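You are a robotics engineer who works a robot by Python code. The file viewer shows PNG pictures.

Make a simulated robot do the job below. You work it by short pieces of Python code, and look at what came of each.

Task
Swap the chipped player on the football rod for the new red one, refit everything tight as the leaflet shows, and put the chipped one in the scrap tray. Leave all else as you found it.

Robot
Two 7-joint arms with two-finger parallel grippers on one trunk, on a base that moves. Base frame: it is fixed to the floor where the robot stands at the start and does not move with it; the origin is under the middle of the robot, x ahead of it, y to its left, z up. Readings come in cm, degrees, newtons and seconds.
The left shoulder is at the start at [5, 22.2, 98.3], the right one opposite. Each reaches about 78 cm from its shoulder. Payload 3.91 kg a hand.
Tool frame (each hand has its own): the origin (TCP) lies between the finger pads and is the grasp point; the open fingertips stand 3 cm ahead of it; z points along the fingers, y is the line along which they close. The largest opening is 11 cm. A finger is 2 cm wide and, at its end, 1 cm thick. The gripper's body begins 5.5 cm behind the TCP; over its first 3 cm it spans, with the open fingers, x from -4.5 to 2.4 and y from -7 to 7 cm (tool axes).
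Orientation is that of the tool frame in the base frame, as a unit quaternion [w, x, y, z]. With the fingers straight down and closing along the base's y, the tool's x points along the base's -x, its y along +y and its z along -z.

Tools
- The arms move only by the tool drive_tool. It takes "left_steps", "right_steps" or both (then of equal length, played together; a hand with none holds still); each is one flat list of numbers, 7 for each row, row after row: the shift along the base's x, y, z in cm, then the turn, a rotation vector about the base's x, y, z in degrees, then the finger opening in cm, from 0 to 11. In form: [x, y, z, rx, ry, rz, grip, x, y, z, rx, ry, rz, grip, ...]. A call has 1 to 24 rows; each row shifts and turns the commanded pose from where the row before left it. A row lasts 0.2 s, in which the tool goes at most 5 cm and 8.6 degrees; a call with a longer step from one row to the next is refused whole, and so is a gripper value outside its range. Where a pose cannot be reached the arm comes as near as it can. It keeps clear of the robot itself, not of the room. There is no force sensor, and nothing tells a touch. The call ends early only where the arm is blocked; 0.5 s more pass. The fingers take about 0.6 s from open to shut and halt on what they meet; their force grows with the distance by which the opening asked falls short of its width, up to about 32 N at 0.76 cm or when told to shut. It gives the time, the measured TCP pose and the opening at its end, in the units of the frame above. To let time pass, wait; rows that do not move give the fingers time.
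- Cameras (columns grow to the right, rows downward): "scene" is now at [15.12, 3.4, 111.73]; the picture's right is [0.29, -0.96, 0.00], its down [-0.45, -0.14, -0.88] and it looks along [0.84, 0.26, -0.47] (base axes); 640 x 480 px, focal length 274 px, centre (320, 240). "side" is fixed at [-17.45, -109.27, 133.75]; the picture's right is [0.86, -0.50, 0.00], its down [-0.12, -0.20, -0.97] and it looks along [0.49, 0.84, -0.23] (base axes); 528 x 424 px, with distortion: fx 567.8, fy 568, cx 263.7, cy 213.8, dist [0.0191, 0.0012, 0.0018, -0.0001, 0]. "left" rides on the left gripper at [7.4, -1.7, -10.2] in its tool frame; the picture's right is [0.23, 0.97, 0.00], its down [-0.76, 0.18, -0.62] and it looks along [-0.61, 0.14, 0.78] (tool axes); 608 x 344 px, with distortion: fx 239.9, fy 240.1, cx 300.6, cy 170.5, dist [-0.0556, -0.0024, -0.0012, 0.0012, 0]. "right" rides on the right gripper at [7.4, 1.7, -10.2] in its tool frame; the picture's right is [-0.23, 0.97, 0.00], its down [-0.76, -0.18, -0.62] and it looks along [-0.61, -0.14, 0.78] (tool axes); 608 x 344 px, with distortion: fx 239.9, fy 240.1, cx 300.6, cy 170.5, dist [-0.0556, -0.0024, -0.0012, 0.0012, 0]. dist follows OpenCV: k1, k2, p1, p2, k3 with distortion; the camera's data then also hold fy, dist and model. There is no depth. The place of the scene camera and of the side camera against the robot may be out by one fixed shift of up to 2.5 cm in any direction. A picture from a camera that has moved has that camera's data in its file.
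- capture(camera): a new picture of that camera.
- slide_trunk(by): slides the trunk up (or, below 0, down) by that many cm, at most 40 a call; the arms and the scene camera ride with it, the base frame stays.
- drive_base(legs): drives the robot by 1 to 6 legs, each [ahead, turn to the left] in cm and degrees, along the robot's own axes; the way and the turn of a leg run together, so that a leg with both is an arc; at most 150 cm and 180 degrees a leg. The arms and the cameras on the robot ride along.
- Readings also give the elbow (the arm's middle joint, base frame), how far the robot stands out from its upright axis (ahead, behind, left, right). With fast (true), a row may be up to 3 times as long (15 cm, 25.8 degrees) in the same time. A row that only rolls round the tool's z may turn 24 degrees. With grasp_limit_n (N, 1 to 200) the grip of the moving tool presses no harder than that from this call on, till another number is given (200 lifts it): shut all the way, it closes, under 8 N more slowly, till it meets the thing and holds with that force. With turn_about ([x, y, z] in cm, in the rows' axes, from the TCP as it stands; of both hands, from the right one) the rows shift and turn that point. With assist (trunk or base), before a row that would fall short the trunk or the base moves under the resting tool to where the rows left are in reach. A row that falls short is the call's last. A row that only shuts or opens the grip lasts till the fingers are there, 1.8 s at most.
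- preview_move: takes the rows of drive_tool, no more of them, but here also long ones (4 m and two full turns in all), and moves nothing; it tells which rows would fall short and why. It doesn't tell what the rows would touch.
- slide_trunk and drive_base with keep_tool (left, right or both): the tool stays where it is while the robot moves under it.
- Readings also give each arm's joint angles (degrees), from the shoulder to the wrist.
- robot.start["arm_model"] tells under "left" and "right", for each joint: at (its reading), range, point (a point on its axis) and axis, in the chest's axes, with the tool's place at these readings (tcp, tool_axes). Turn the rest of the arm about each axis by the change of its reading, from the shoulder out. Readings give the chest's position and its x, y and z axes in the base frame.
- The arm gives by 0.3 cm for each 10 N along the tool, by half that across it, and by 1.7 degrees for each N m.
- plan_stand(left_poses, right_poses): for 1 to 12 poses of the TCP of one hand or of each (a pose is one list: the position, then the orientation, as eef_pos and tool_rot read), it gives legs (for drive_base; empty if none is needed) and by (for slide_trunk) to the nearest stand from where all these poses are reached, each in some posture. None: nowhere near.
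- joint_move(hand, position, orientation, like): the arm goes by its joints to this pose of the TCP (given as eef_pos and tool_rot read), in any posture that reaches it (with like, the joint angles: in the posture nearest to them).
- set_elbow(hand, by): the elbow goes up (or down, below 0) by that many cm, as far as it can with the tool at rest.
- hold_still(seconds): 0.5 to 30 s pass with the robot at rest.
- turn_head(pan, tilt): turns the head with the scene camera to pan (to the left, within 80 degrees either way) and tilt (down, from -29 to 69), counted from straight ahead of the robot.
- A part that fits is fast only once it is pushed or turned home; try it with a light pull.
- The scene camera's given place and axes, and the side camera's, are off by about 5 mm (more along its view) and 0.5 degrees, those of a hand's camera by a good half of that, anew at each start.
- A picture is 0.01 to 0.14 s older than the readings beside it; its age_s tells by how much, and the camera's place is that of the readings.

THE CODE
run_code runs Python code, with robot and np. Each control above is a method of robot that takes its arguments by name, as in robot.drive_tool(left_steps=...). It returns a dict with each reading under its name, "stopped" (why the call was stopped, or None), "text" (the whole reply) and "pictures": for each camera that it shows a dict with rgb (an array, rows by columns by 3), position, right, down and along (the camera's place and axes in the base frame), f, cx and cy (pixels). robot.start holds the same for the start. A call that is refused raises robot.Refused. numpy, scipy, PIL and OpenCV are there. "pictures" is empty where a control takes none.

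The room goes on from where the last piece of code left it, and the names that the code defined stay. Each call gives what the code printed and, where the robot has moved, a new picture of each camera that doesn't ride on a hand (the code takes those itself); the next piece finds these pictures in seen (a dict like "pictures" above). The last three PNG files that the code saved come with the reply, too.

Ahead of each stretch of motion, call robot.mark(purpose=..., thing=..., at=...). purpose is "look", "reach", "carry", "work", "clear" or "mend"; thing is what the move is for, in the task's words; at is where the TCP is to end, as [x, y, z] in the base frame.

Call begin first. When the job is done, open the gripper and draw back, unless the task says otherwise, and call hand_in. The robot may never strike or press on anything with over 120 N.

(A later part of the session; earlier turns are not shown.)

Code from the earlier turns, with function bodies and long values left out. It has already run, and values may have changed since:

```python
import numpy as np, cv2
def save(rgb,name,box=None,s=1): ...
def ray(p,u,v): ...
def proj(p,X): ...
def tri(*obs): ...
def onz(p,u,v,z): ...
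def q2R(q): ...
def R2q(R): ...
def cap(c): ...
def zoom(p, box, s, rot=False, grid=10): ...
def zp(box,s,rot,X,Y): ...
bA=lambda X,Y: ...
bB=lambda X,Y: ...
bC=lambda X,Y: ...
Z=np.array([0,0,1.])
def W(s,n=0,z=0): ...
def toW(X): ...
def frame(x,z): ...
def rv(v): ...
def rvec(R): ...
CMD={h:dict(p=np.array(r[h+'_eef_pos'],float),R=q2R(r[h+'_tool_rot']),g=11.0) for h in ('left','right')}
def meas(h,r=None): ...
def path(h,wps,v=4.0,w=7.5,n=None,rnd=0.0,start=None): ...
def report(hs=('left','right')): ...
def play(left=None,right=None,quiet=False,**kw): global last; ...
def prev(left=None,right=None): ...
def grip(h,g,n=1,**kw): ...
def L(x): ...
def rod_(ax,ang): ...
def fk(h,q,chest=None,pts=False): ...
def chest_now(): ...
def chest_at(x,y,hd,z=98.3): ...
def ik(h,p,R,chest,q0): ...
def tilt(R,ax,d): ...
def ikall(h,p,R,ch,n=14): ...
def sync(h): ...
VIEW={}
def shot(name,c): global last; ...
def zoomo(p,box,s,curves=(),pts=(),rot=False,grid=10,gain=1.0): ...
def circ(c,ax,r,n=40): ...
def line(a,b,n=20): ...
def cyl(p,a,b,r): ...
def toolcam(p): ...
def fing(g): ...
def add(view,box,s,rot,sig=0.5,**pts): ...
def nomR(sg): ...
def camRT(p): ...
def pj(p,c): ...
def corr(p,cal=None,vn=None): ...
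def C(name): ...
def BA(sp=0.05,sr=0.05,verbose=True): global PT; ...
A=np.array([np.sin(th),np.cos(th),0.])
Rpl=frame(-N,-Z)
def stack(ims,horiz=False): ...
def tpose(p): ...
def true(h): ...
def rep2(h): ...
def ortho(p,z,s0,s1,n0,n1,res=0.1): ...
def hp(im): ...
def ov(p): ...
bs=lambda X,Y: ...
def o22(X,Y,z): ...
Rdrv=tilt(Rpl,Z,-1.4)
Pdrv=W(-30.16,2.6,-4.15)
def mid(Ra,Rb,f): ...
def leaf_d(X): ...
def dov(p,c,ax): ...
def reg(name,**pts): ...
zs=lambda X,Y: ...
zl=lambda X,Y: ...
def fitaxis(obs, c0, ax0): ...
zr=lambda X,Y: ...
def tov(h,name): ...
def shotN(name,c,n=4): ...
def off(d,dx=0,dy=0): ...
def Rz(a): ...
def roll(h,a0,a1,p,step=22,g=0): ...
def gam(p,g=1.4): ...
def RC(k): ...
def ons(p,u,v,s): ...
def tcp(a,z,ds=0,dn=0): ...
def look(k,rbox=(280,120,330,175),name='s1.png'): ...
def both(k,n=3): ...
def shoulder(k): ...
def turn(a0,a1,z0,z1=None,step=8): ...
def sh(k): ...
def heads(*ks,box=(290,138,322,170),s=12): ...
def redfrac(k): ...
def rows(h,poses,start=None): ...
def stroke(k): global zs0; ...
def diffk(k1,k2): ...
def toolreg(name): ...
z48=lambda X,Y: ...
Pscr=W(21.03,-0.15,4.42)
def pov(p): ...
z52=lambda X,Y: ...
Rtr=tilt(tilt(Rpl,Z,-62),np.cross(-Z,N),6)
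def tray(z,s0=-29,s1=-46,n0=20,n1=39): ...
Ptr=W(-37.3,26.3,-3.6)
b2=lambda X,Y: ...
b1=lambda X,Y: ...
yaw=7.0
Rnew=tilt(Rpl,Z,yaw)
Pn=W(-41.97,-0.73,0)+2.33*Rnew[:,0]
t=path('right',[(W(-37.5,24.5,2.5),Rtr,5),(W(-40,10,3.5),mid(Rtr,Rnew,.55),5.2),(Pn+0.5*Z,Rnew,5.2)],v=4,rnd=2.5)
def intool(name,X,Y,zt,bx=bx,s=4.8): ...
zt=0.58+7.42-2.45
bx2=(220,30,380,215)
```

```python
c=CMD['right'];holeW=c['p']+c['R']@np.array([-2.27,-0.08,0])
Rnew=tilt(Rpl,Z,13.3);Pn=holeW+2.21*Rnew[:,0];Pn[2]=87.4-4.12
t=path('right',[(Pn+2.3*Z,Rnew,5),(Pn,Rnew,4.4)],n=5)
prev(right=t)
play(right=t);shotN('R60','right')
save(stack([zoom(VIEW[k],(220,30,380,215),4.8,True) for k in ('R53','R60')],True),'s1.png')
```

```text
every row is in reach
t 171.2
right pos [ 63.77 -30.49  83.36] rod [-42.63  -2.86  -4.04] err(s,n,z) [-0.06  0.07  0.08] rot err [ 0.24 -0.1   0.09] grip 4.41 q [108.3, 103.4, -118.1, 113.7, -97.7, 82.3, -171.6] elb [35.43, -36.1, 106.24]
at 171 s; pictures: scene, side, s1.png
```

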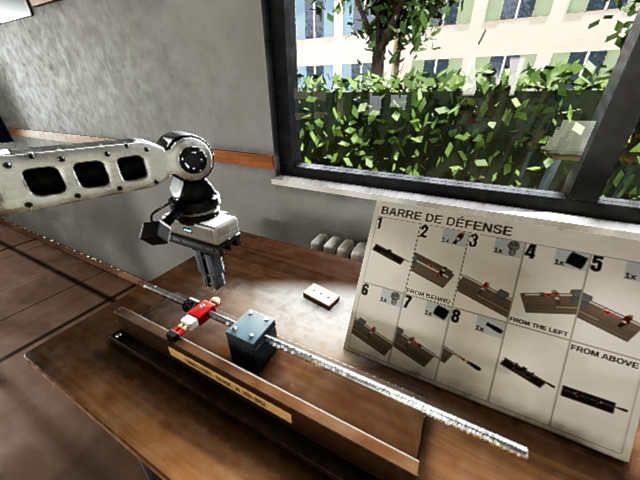

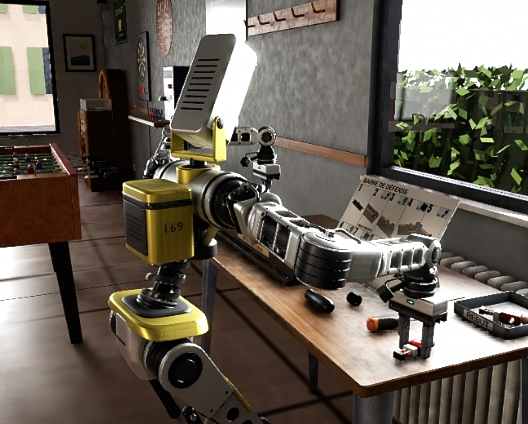

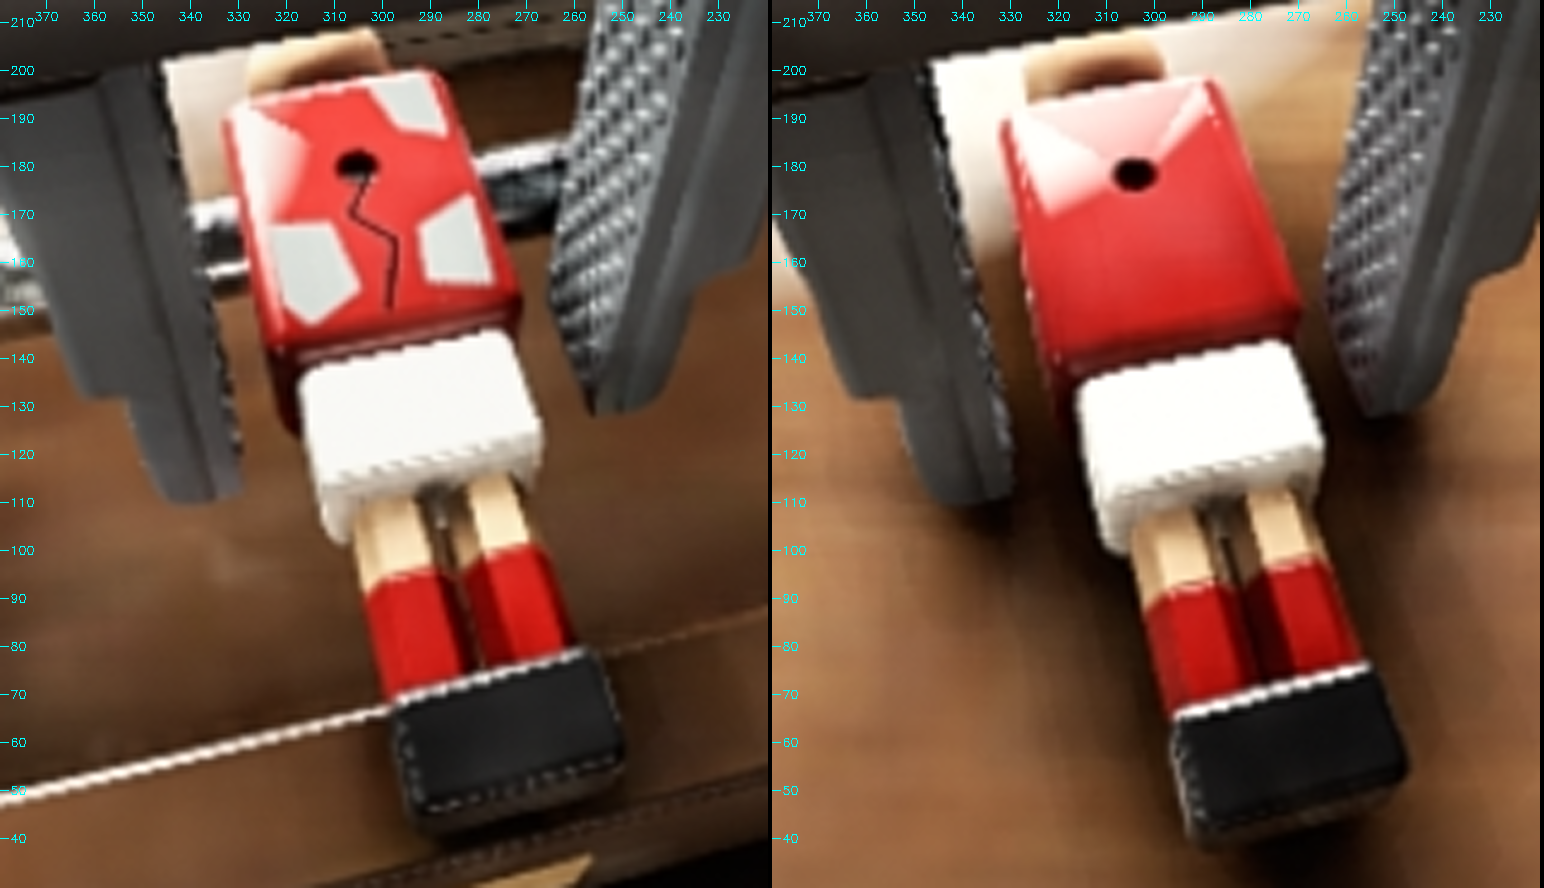

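```python
Pn2=Pn+0.14*Rnew[:,0]
play(right=[(Pn2,Rnew,4.0),(Pn2,Rnew,3.7)],quiet=True)
grip('right',0);shotN('R61','right')
robot.mark(purpose="carry",thing="new red player (onto the rod)",at=L(W(21.14,-2.25,2.15)))
t=path('right',[(Pn2+5.5*Z,tilt(Rpl,Z,10),0),(W(-18,-2.25,2.5),Rpl,0),(W(-10.6,-2.25,2.15),Rpl,0)],v=3.5,rnd=2.5)
prev(right=t)
play(right=t);shotN('R62','right');shotN('S62','scene');shotN('D62','side')
save(stack([zoom(gam(VIEW[k],1.2),(240,30,440,215),4,True) for k in ('R56','R62')],True),'s1.png')
save(stack([zoom(gam(VIEW[k],1.2),(500,420,590,480),8) for k in ('S56','S62')],True),'s2.png')
```

```text
t 172.3
right pos [ 63.65 -30.55  83.21] rod [-42.71  -2.98  -4.19] err(s,n,z) [-0.11  0.09 -0.07] rot err [ 0.24 -0.1   0.09] grip 3.15 q [108.0, 103.8, -118.0, 114.0, -97.8, 82.2, -171.6] elb [35.53, -36.13, 106.56]
every row is in reach
t 176.0
right pos [68.18  1.09 89.59] rod [-10.76  -2.12   2.19] err(s,n,z) [-0.16  0.13  0.04] rot err [ 0.22 -0.13  0.08] grip 3.15 q [106.9, 48.2, -108.4, 125.3, -83.9, 78.7, -95.4] elb [60.36, -26.34, 113.9]
at 176 s; pictures: scene, side, s1.png, s2.png
```

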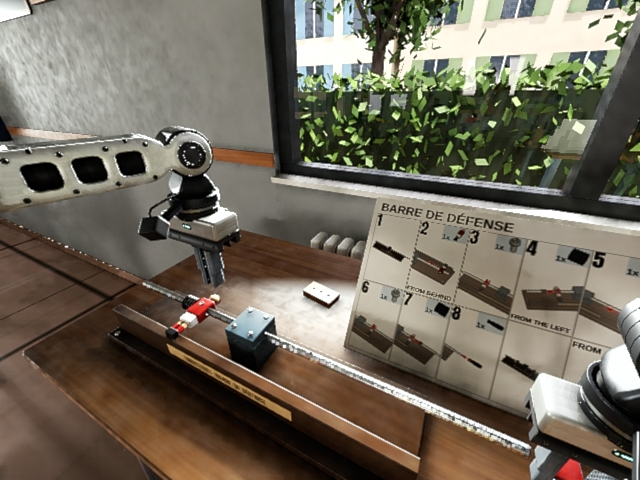

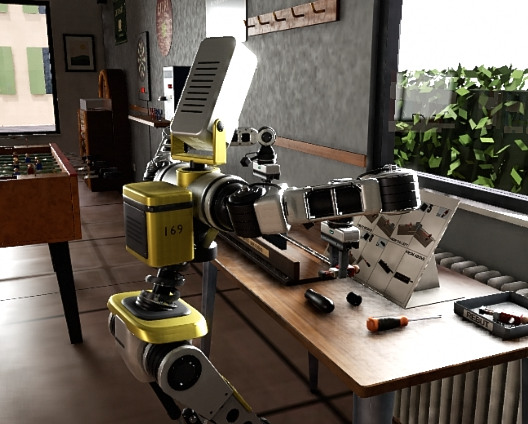

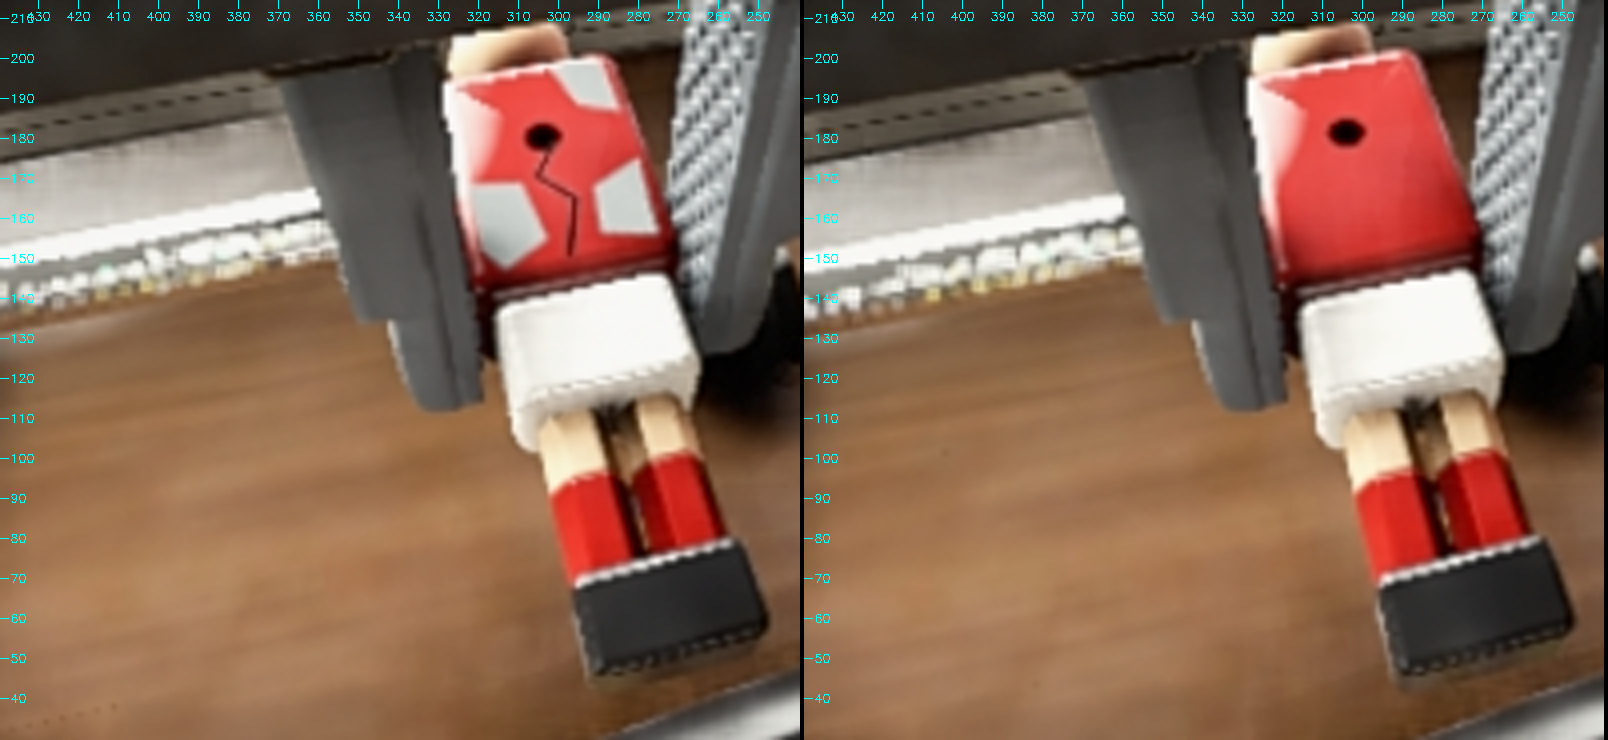

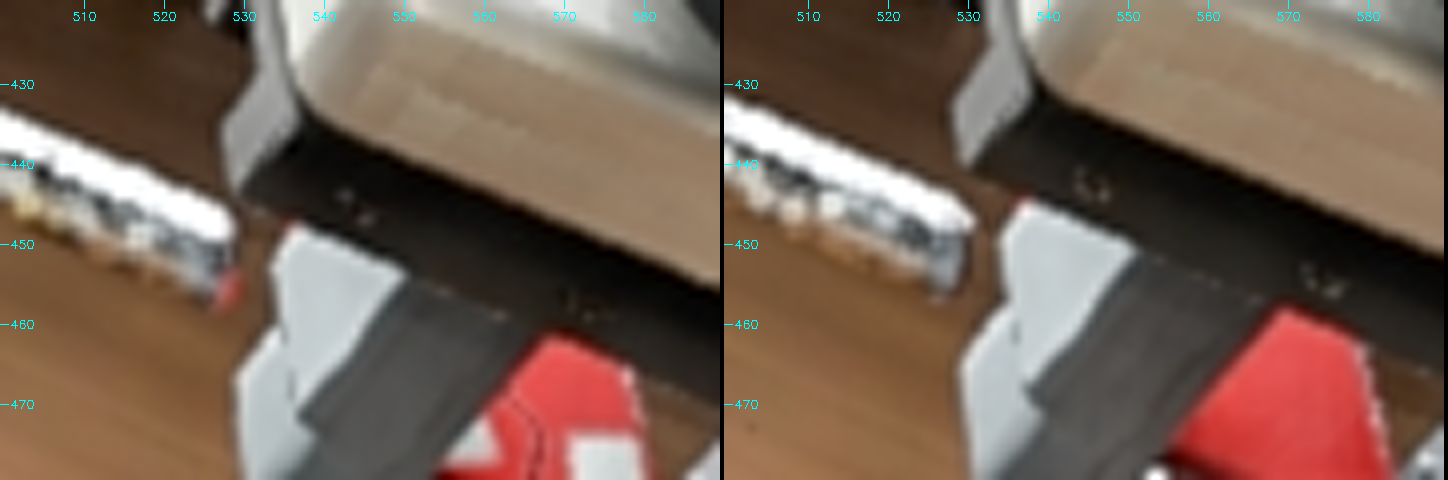

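```python
def shift(a,b,box,mask=None):
    x0,y0,x1,y1=box
    f=lambda p:cv2.GaussianBlur(np.log(p['rgb'].astype(np.float32).mean(2)+20),(0,0),0.8)
    A_,B_=f(VIEW[a]),f(VIEW[b]);yy,xx=np.mgrid[y0:y1,x0:x1].astype(np.float32);T=A_[y0:y1,x0:x1]
    def res(d):
        w=cv2.remap(B_,xx+np.float32(d[0]),yy+np.float32(d[1]),cv2.INTER_CUBIC);e=(w-w.mean())-(T-T.mean());return e.ravel()
    g=[(np.sum(res((i,j))**2),i,j) for i in np.arange(-5,5.1,.5) for j in np.arange(-5,5.1,.5)];_,i,j=min(g)
    g=[(np.sum(res((i+u,j+v))**2),i+u,j+v) for u in np.arange(-.5,.51,.0625) for v in np.arange(-.5,.51,.0625)];_,i,j=min(g)
    return round(float(i),2),round(float(j),2)
print('side: body',shift('D56','D62',(322,225,362,252)),'player',shift('D56','D62',(318,262,360,280)),'static',shift('D56','D62',(360,310,420,335)))
for n_,b in dict(hole=(294,172,314,192),top=(290,192,326,206),shorts=(266,100,316,146),foot=(248,46,298,84),knee=(256,86,304,112),rod=(365,140,440,170),handle=(230,10,270,48),leaf=(375,180,440,200),bumper=(228,108,246,156)).items(): print(n_,shift('R56','R62',b))
save(stack([zoom(VIEW[k],(300,215,380,300),9) for k in ('D56','D62')],True),'s1.png')
for k in ('R56','R62'): print(k,toW(tpose(VIEW[k])[0]),toW(VIEW[k]['tp']))
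```

```text
side: body (0.25, -0.25) player (0.25, -0.5) static (0.0, 0.0)
hole (0.0, 1.12)
top (-0.31, 1.06)
shorts (-0.12, 0.75)
foot (-0.25, 0.44)
knee (-0.12, 0.56)
rod (-1.94, -1.06)
handle (-1.56, -1.06)
leaf (-1.88, 0.12)
bumper (-1.12, -0.88)
R56 [-10.83  -2.23   2.36] [-10.75  -2.32   2.17]
R62 [-10.67  -2.01   2.29] [-10.76  -2.12   2.19]
at 176 s; pictures: s1.png
```

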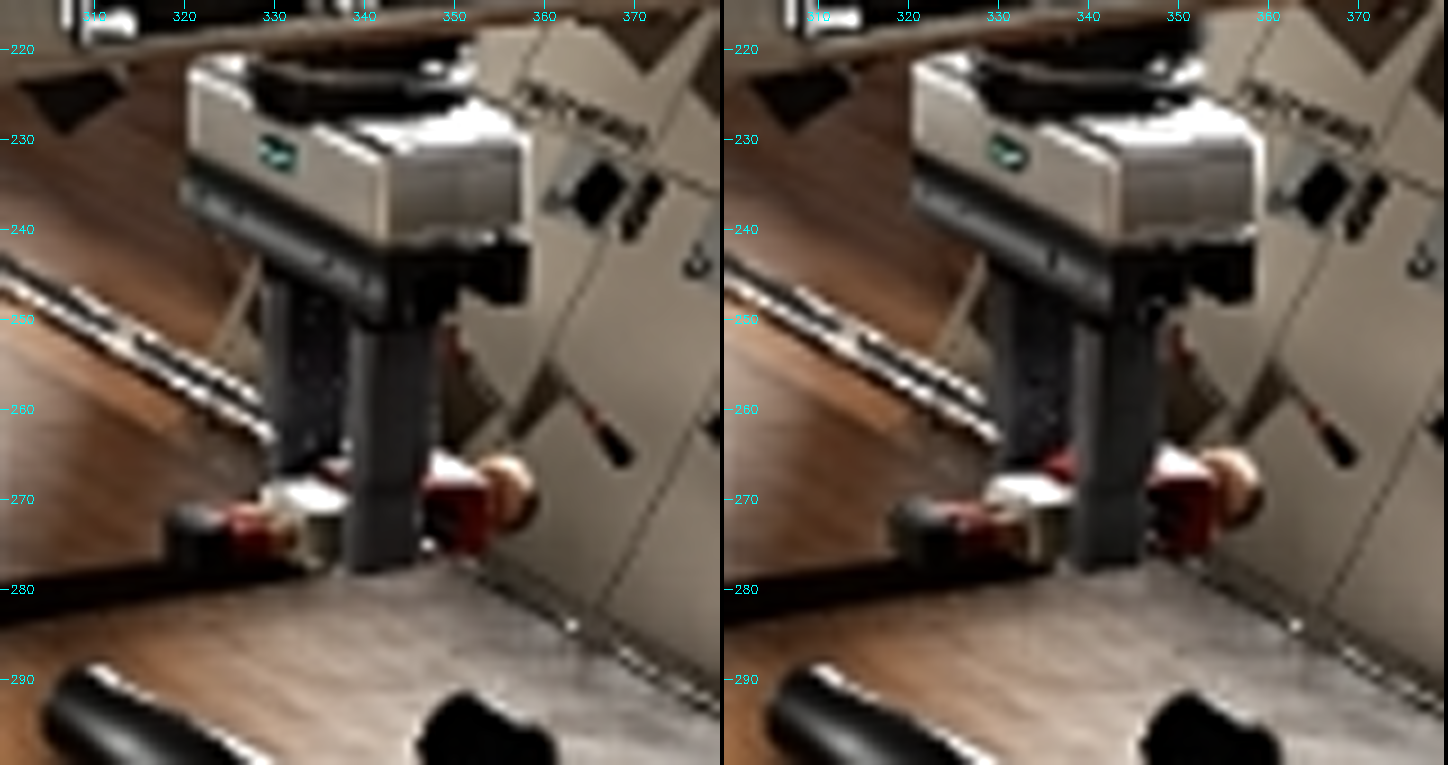

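```python
def plpose(s,th_,dn=-0.12,dz=-0.11):
    Rr=rv(A*th_);c_=W(s,0,0.1);p=W(s,-2.25+dn,2.15+dz)
    return c_+Rr@(p-c_),Rr@Rpl
robot.mark(purpose="work",thing="new red player (slide it onto the rod)",at=L(plpose(21.1,0)[0]))
play(right=[plpose(s,1.5)+(0,) for s in (-10.4,-10.0,-9.7,-9.45,-9.2)]);shotN('R63','right');shotN('D63','side')
for n_,b in dict(hole=(294,172,314,192),foot=(248,46,298,84)).items(): print(n_,shift('R62','R63',b))
save(stack([zoom(gam(VIEW[k],1.2),(240,30,440,215),4,True) for k in ('R62','R63')],True),'s1.png')
```

```text
t 177.4
right pos [68.19  2.38 89.53] rod [-9.47 -2.26  2.13] err(s,n,z) [-0.27  0.06  0.03] rot err [ 0.48 -0.04 -0.15] grip 3.15 q [106.0, 45.4, -107.6, 123.3, -82.2, 78.7, -94.6] elb [61.0, -25.18, 113.83]
hole (-0.06, 0.0)
foot (0.0, 0.0)
at 177 s; pictures: scene, side, s1.png
```

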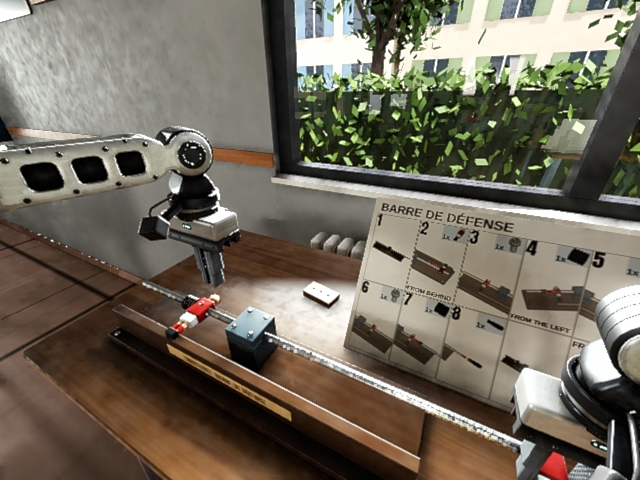

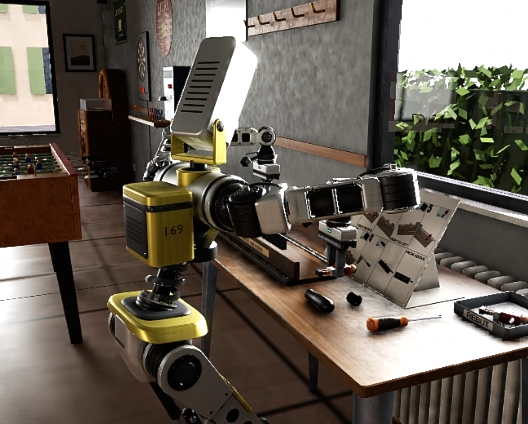

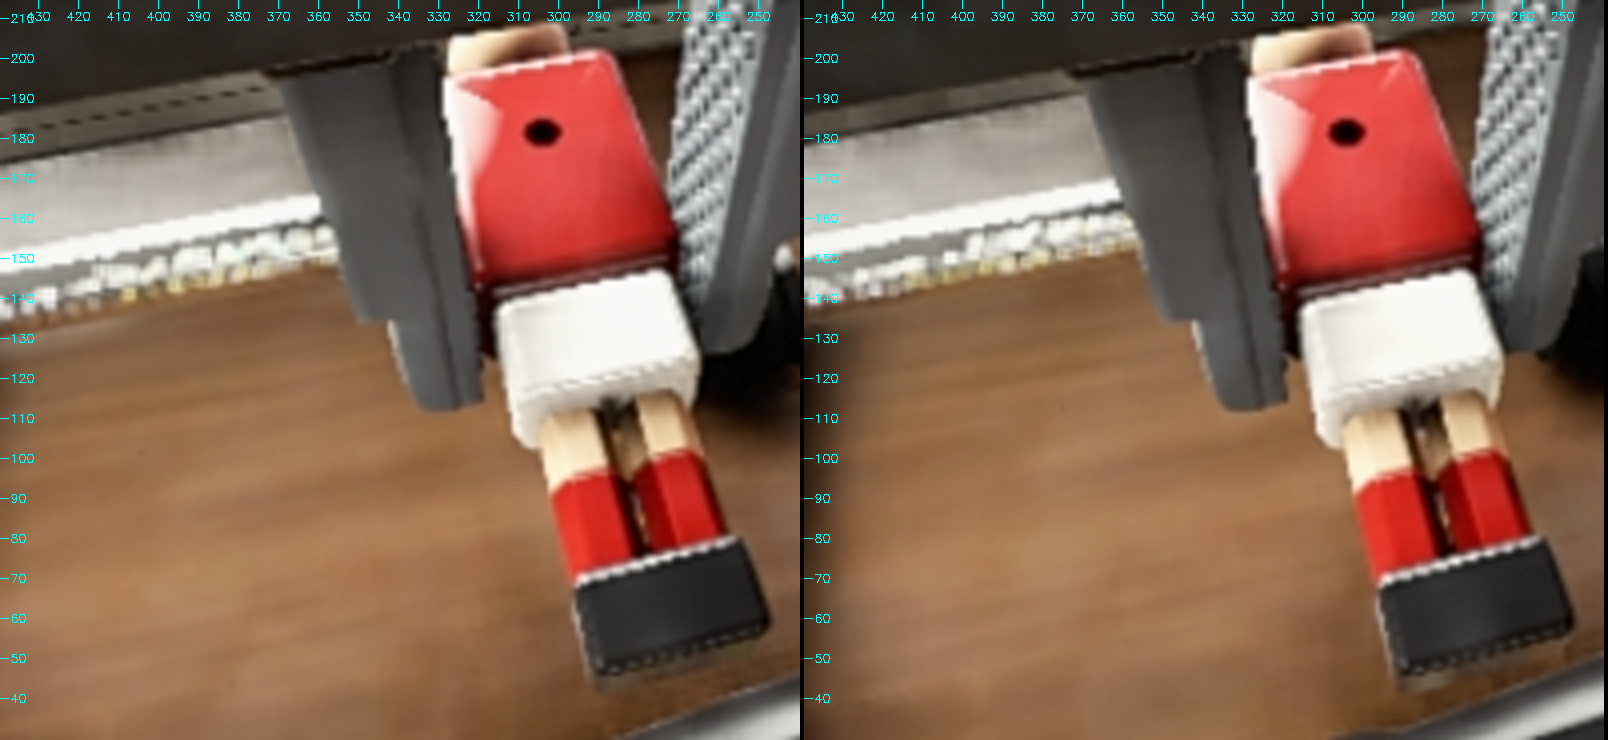

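```python
play(right=[plpose(s,1.5)+(0,) for s in (-9.0,-8.8,-8.6)]);shotN('R64','right');shotN('D64','side')
for n_,b in dict(hole=(294,172,314,192),foot=(248,46,298,84)).items(): print(n_,shift('R62','R64',b))
print('side',shift('D63','D64',(320,225,360,252)),shift('D62','D63',(320,225,360,252)));rep2('right')
```

```text
t 178.4
right pos [68.2   3.09 89.55] rod [-8.77 -2.33  2.15] err(s,n,z) [-0.17 -0.01  0.05] rot err [ 0.37 -0.03  0.08] grip 3.15 q [105.8, 44.0, -107.3, 122.8, -82.2, 78.5, -93.8] elb [61.63, -24.4, 113.83]
hole (-0.06, 0.0)
foot (0.0, 0.0)
side (-1.19, -0.56) (-2.25, -0.94)
right true rod [-8.77 -2.16  2.17] err [-0.17  0.16  0.07] rot err (A,N,Z) [-0.12  0.33 -0.02] grip 3.15
at 178 s; pictures: scene, side
```

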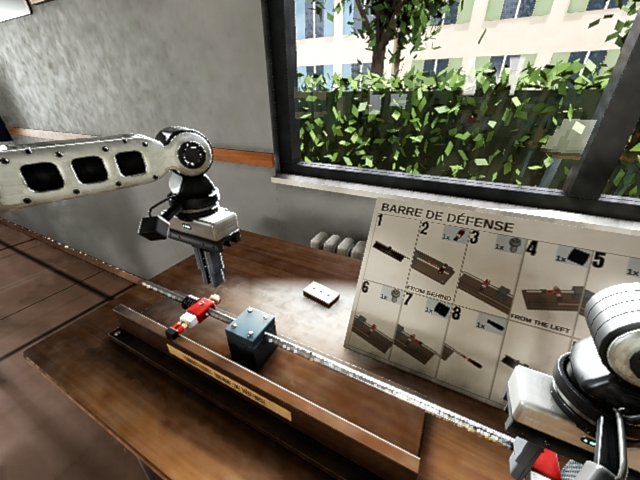

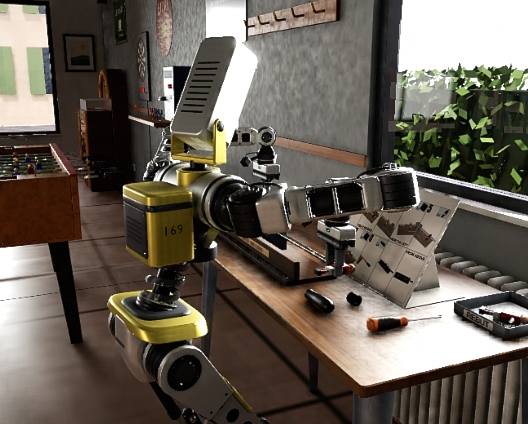

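```python
t=path('right',[plpose(0.5,1.5)+(0,),plpose(6,1.5)+(0,),plpose(15,0.3)+(0,)],v=2.2)
play(right=t);shotN('R65','right');shotN('L65','left')
for n_,b in dict(hole=(294,172,314,192),foot=(248,46,298,84)).items(): print(n_,shift('R62','R65',b))
print('rodhole',shift('R55','R65',(396,152,410,162)),'player hole',shift('R55','R65',(296,179,312,188)))
save(stack([zoom(gam(VIEW[k],1.2),(280,130,440,205),8,True) for k in ('R55','R65')]),'s1.png')
```

```text
t 181.4
right pos [70.91 26.52 89.47] rod [14.82 -2.34  2.07] err(s,n,z) [-0.18  0.02  0.02] rot err [ 0.33  0.03 -0.03] grip 3.15 q [101.0, -2.1, -101.9, 83.8, -77.2, 78.9, -86.4] elb [67.61, -1.89, 113.27]
hole (-0.12, 0.19)
foot (0.0, 0.12)
rodhole (1.88, 0.5) player hole (0.06, 0.81)
at 181 s; pictures: scene, side, s1.png
```

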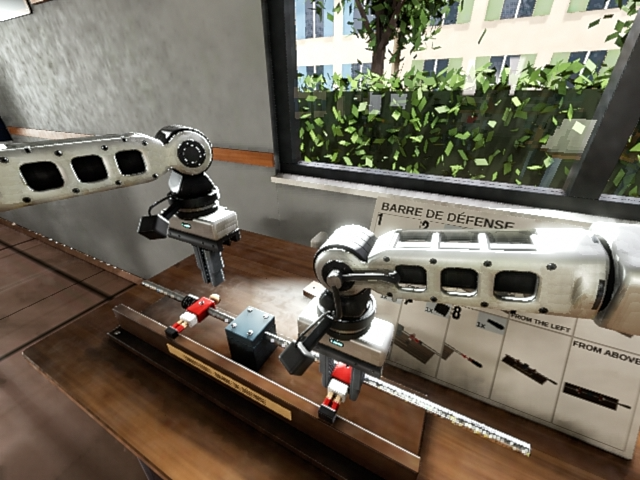

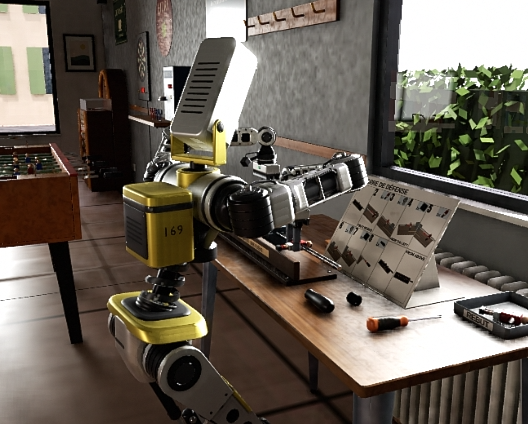

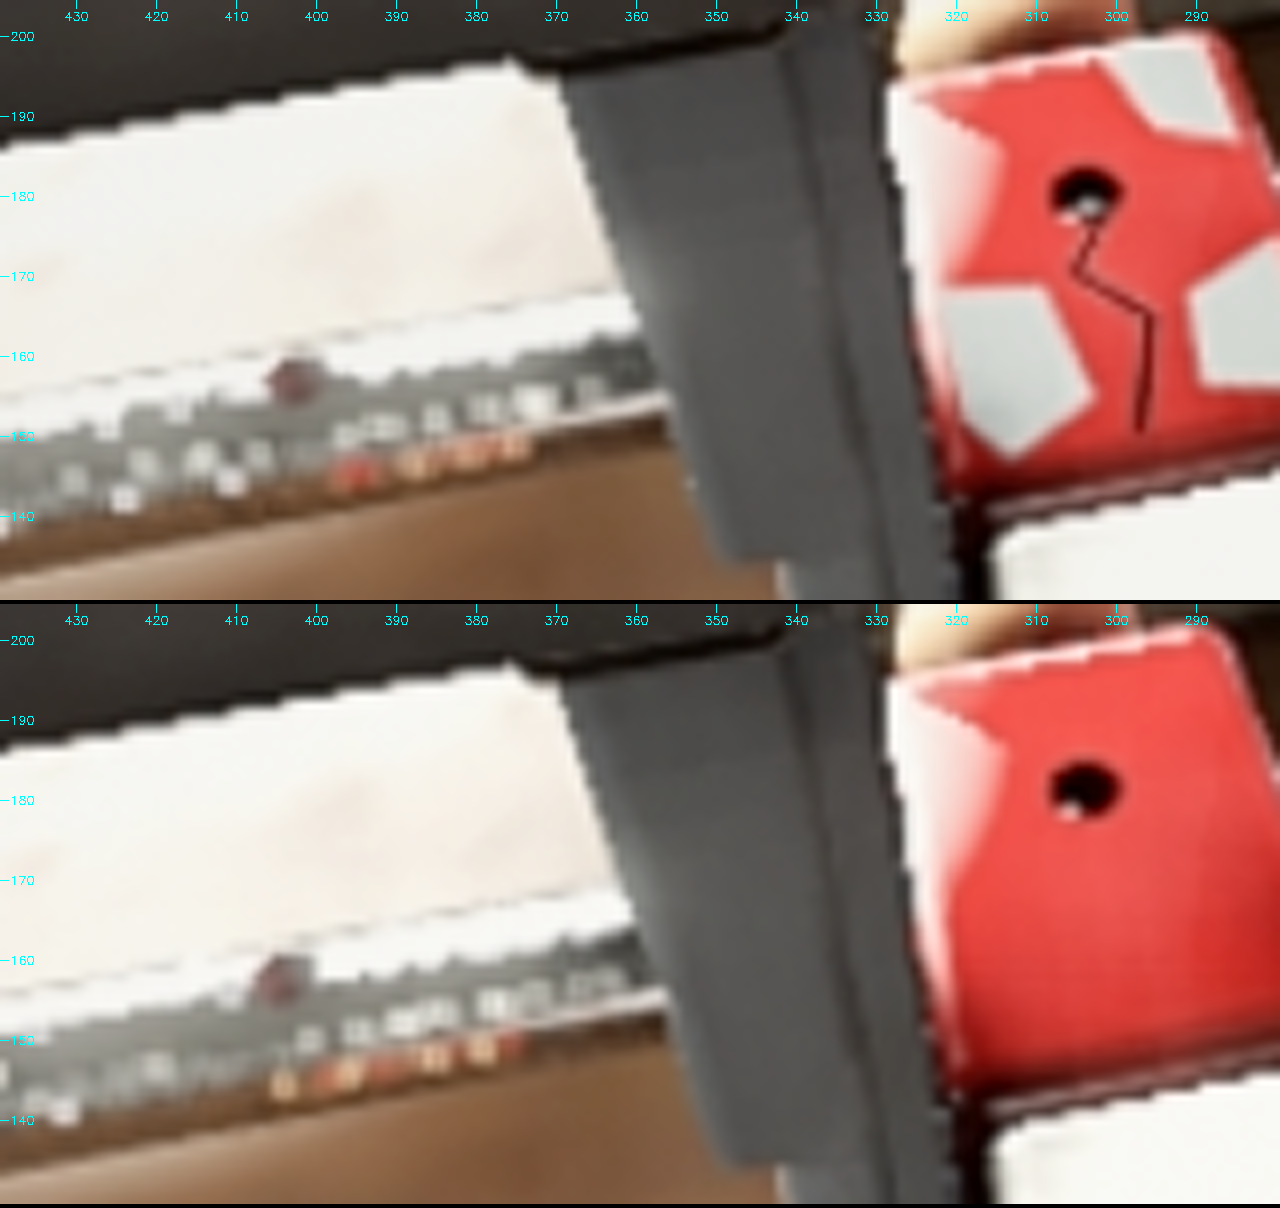

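```python
play(right=path('right',[plpose(21.14,0.0)+(0,)],v=1.5));shotN('R66','right');shotN('L66','left')
print('L: torso',shift('L53','L66',(88,14,112,70)),'head',shift('L53','L66',(68,68,104,92)),'cap',shift('L53','L66',(170,18,205,60)),' vs gripped',shift('L54','L66',(68,68,104,92)))
print('R: cap',shift('R53','R66',(425,60,500,150)),'hole',shift('R53','R66',(297,179,313,188)),'foot',shift('R53','R66',(248,46,298,84)))
save(stack([zoom(VIEW[k],(40,0,200,100),5,True) for k in ('L53','L66')],True),'s1.png')
save(stack([zoom(gam(VIEW[k],1.2),(240,20,540,215),3.5,True) for k in ('R53','R66')]),'s2.png')
```

```text
t 183.1
right pos [71.7  32.64 89.53] rod [20.99 -2.26  2.13] err(s,n,z) [-0.15  0.11  0.09] rot err [ 0.36  0.32 -0.03] grip 3.15 q [98.9, -14.6, -100.9, 66.2, -76.4, 81.4, -90.9] elb [66.2, 4.31, 111.99]
L: torso (-5.0, -1.38) head (-0.12, -0.5) cap (0.06, -0.06)  vs gripped (0.38, -0.5)
R: cap (0.81, 1.25) hole (-1.19, 1.56) foot (-2.19, 1.0)
at 183 s; pictures: scene, side, s1.png, s2.png
```

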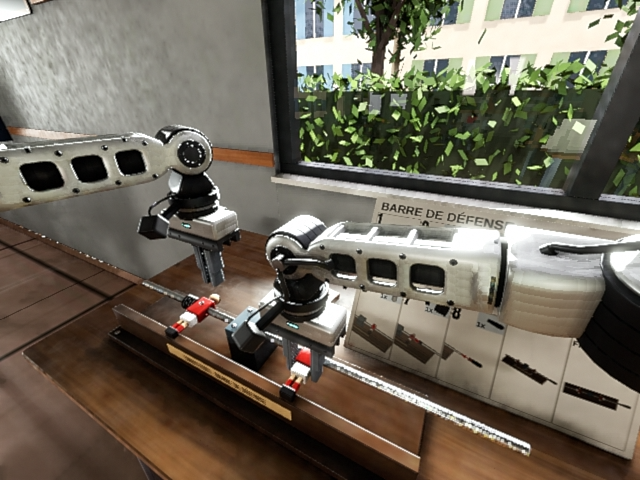

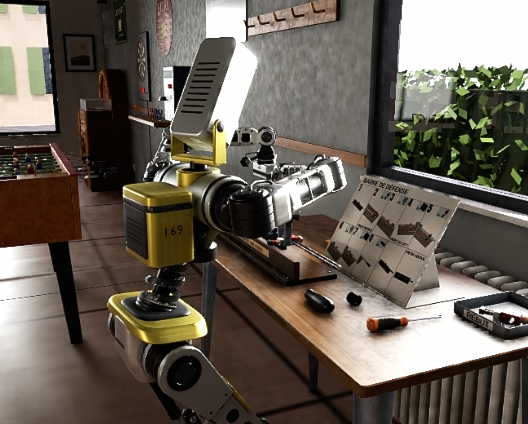

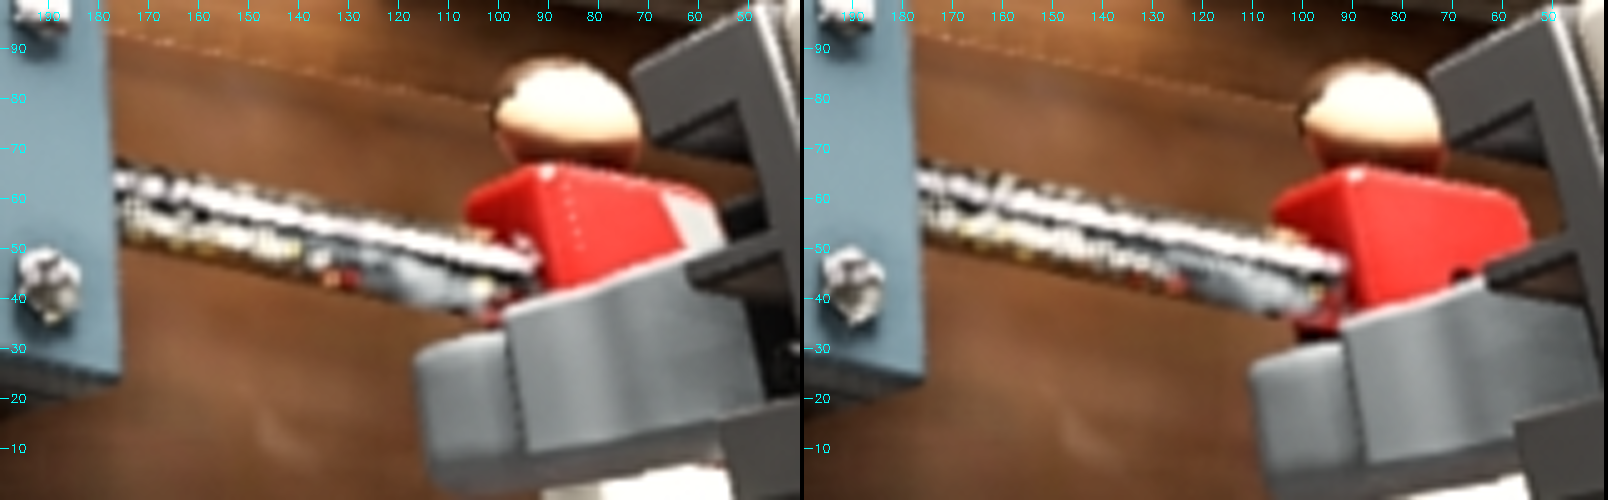

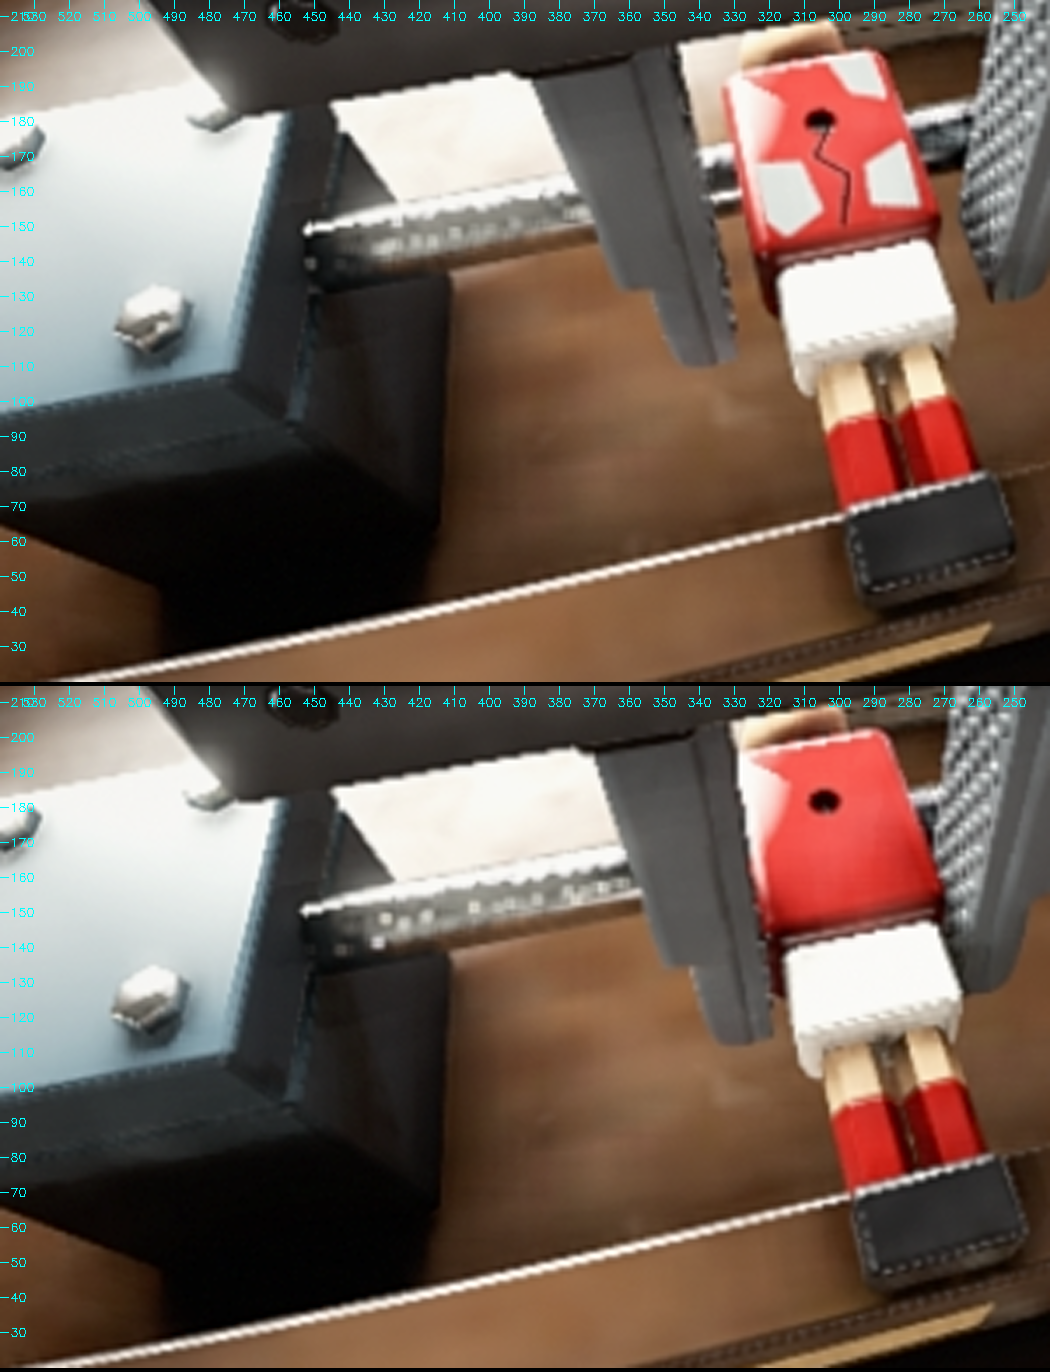

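```python
pp,pR=plpose(21.2,0.0)
play(right=[(pp,pR,0),(pp,pR,0)],quiet=True);shotN('L67','left');shotN('R67','right')
print('L head',shift('L53','L67',(68,68,104,92)),'top',shift('L53','L67',(84,54,108,70)),'cap',shift('L53','L67',(170,18,205,60)))
robot.mark(purpose="clear",thing="new red player",at=L(pp+6*Z))
play(right=[(pp,pR,g) for g in (3.2,3.7,4.4)]);shotN('L68','left');shotN('R68','right')
print('L head',shift('L53','L68',(68,68,104,92)),'top',shift('L53','L68',(84,54,108,70)),'cap',shift('L53','L68',(170,18,205,60)))
print('R: cap',shift('R53','R68',(425,60,500,150)),'label',shift('R53','R68',(252,22,290,38)),'hole',shift('R53','R68',(297,179,313,188)),'shorts',shift('R53','R68',(266,100,318,146)),'foot',shift('R53','R68',(248,46,298,84)))
print(proj(C('L53'),[W(21,3.2,.1),W(22,3.2,.1),W(21,3.2,1.1)]))
save(stack([zoom(gam(VIEW[k],1.2),(240,20,350,215),5,True) for k in ('R53','R68')],True),'s2.png')
```

```text
L head (0.81, -0.25) top (0.0, -0.5) cap (0.0, -0.19)
t 184.7
right pos [71.6  32.71 89.48] rod [21.05 -2.37  2.08] err(s,n,z) [-0.15  0.    0.04] rot err [ 0.36  0.32 -0.03] grip 4.44 q [98.9, -14.8, -100.8, 66.1, -76.4, 81.4, -90.9] elb [65.73, 4.46, 112.35]
L head (0.81, -0.25) top (0.0, -0.38) cap (0.0, -0.06)
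R: cap (-1.75, 3.0) label (-1.06, 3.44) hole (-1.5, 2.81) shorts (-1.81, 2.75) foot (-2.19, 2.94)
[[85.15505063 78.23153317]
 [95.91393067 80.31171698]
 [77.32990782 82.09892306]]
at 185 s; pictures: scene, side, s2.png
```

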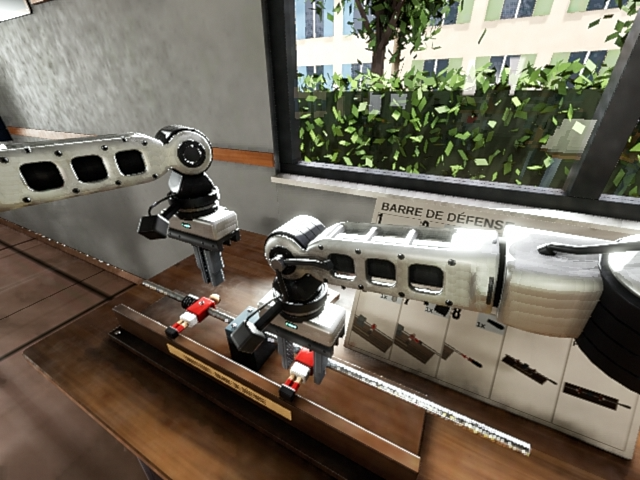

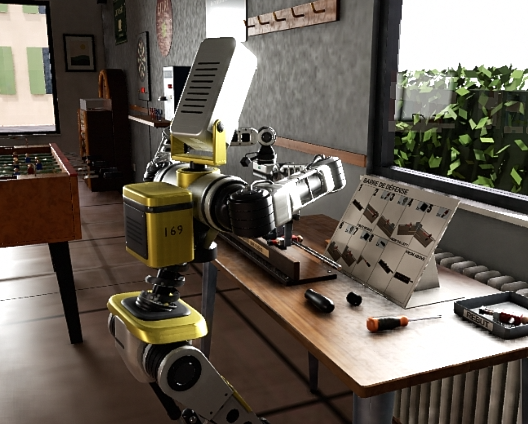

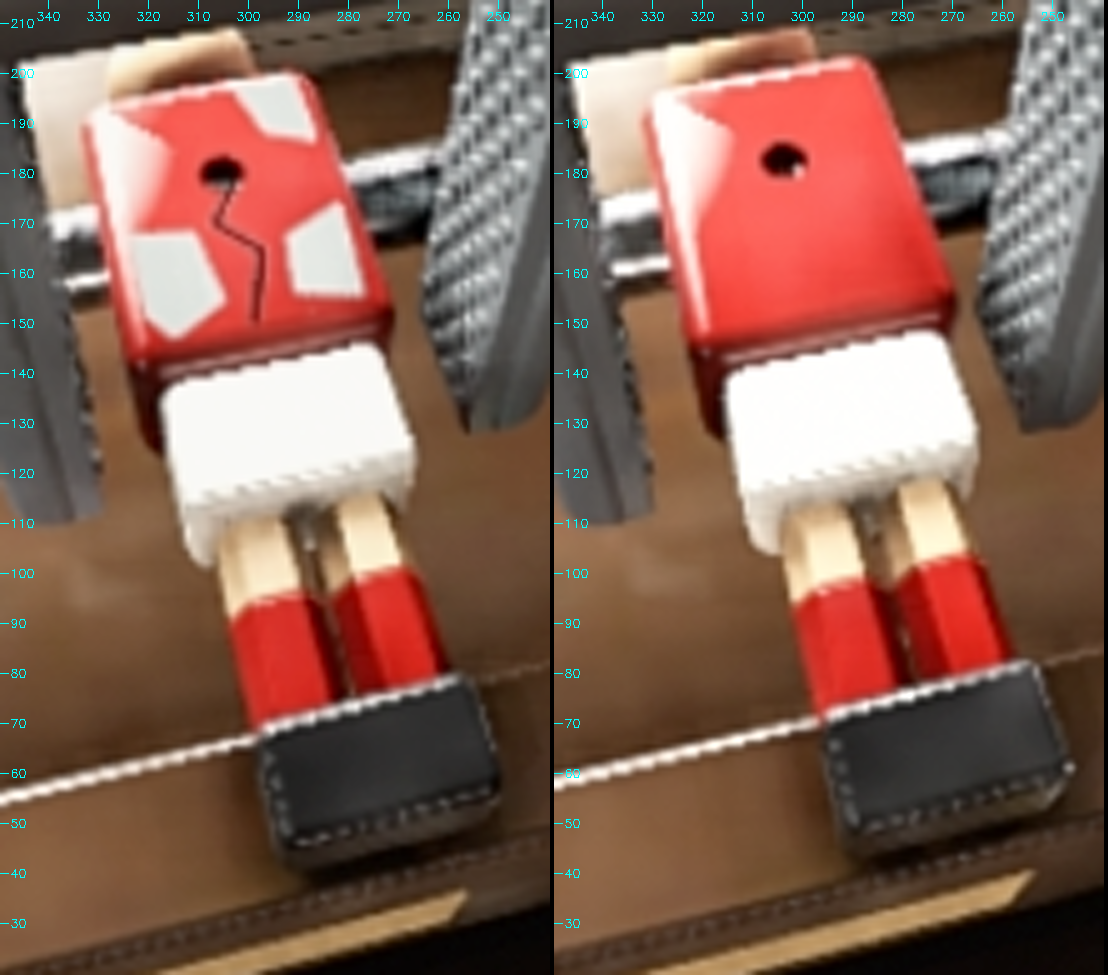

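```python
robot.mark(purpose="carry",thing="screw (into the new player)",at=L(Pscr))
tr=path('right',[(pp+5*Z,Rpl,5),(W(-15,-1,7),Rpl,5),(Pdrv+6*Z,Rdrv,5)],v=4.3,rnd=2.5)
c=CMD['left'];tl=[(c['p'],c['R'],0)]*6+path('left',[(Pscr+3.8*Z,Rpl,0),(Pscr+1.6*Z,Rpl,0)],n=len(tr)-6,rnd=1.5)
print(len(tr));prev(left=tl,right=tr)
play(left=tl,right=tr);shotN('L69','left');shotN('S69','scene')
print('screw in hand',shift('L51','L69',(298,130,310,144)),'shorts',shift('L51','L69',(288,52,338,92)),'cap',shift('L51','L69',(420,100,520,190)))
save(stack([zoom(gam(VIEW[k],1.2),(265,50,345,160),9,True) for k in ('L51','L69')],True),'s2.png')
```

```text
16
every row is in reach
t 189.1
left pos [73.91 32.26 93.36] rod [20.87 -0.03  5.96] err(s,n,z) [-0.16  0.12 -0.06] rot err [0.  0.  0.2] grip 0.79 q [114.7, 37.4, -113.0, 105.9, 107.0, -78.0, 52.9] elb [57.9, 55.58, 117.81]
right pos [ 70.69 -18.78  89.29] rod [-30.2    2.66   1.89] err(s,n,z) [-0.04  0.06  0.04] rot err [0.47 0.08 0.11] grip 5.01 q [105.4, 80.6, -106.5, 116.2, -87.9, 87.5, -133.5] elb [47.08, -35.12, 109.29]
screw in hand (0.06, 0.06) shorts (0.12, 0.44) cap (1.0, 1.31)
at 189 s; pictures: scene, side, s2.png
```

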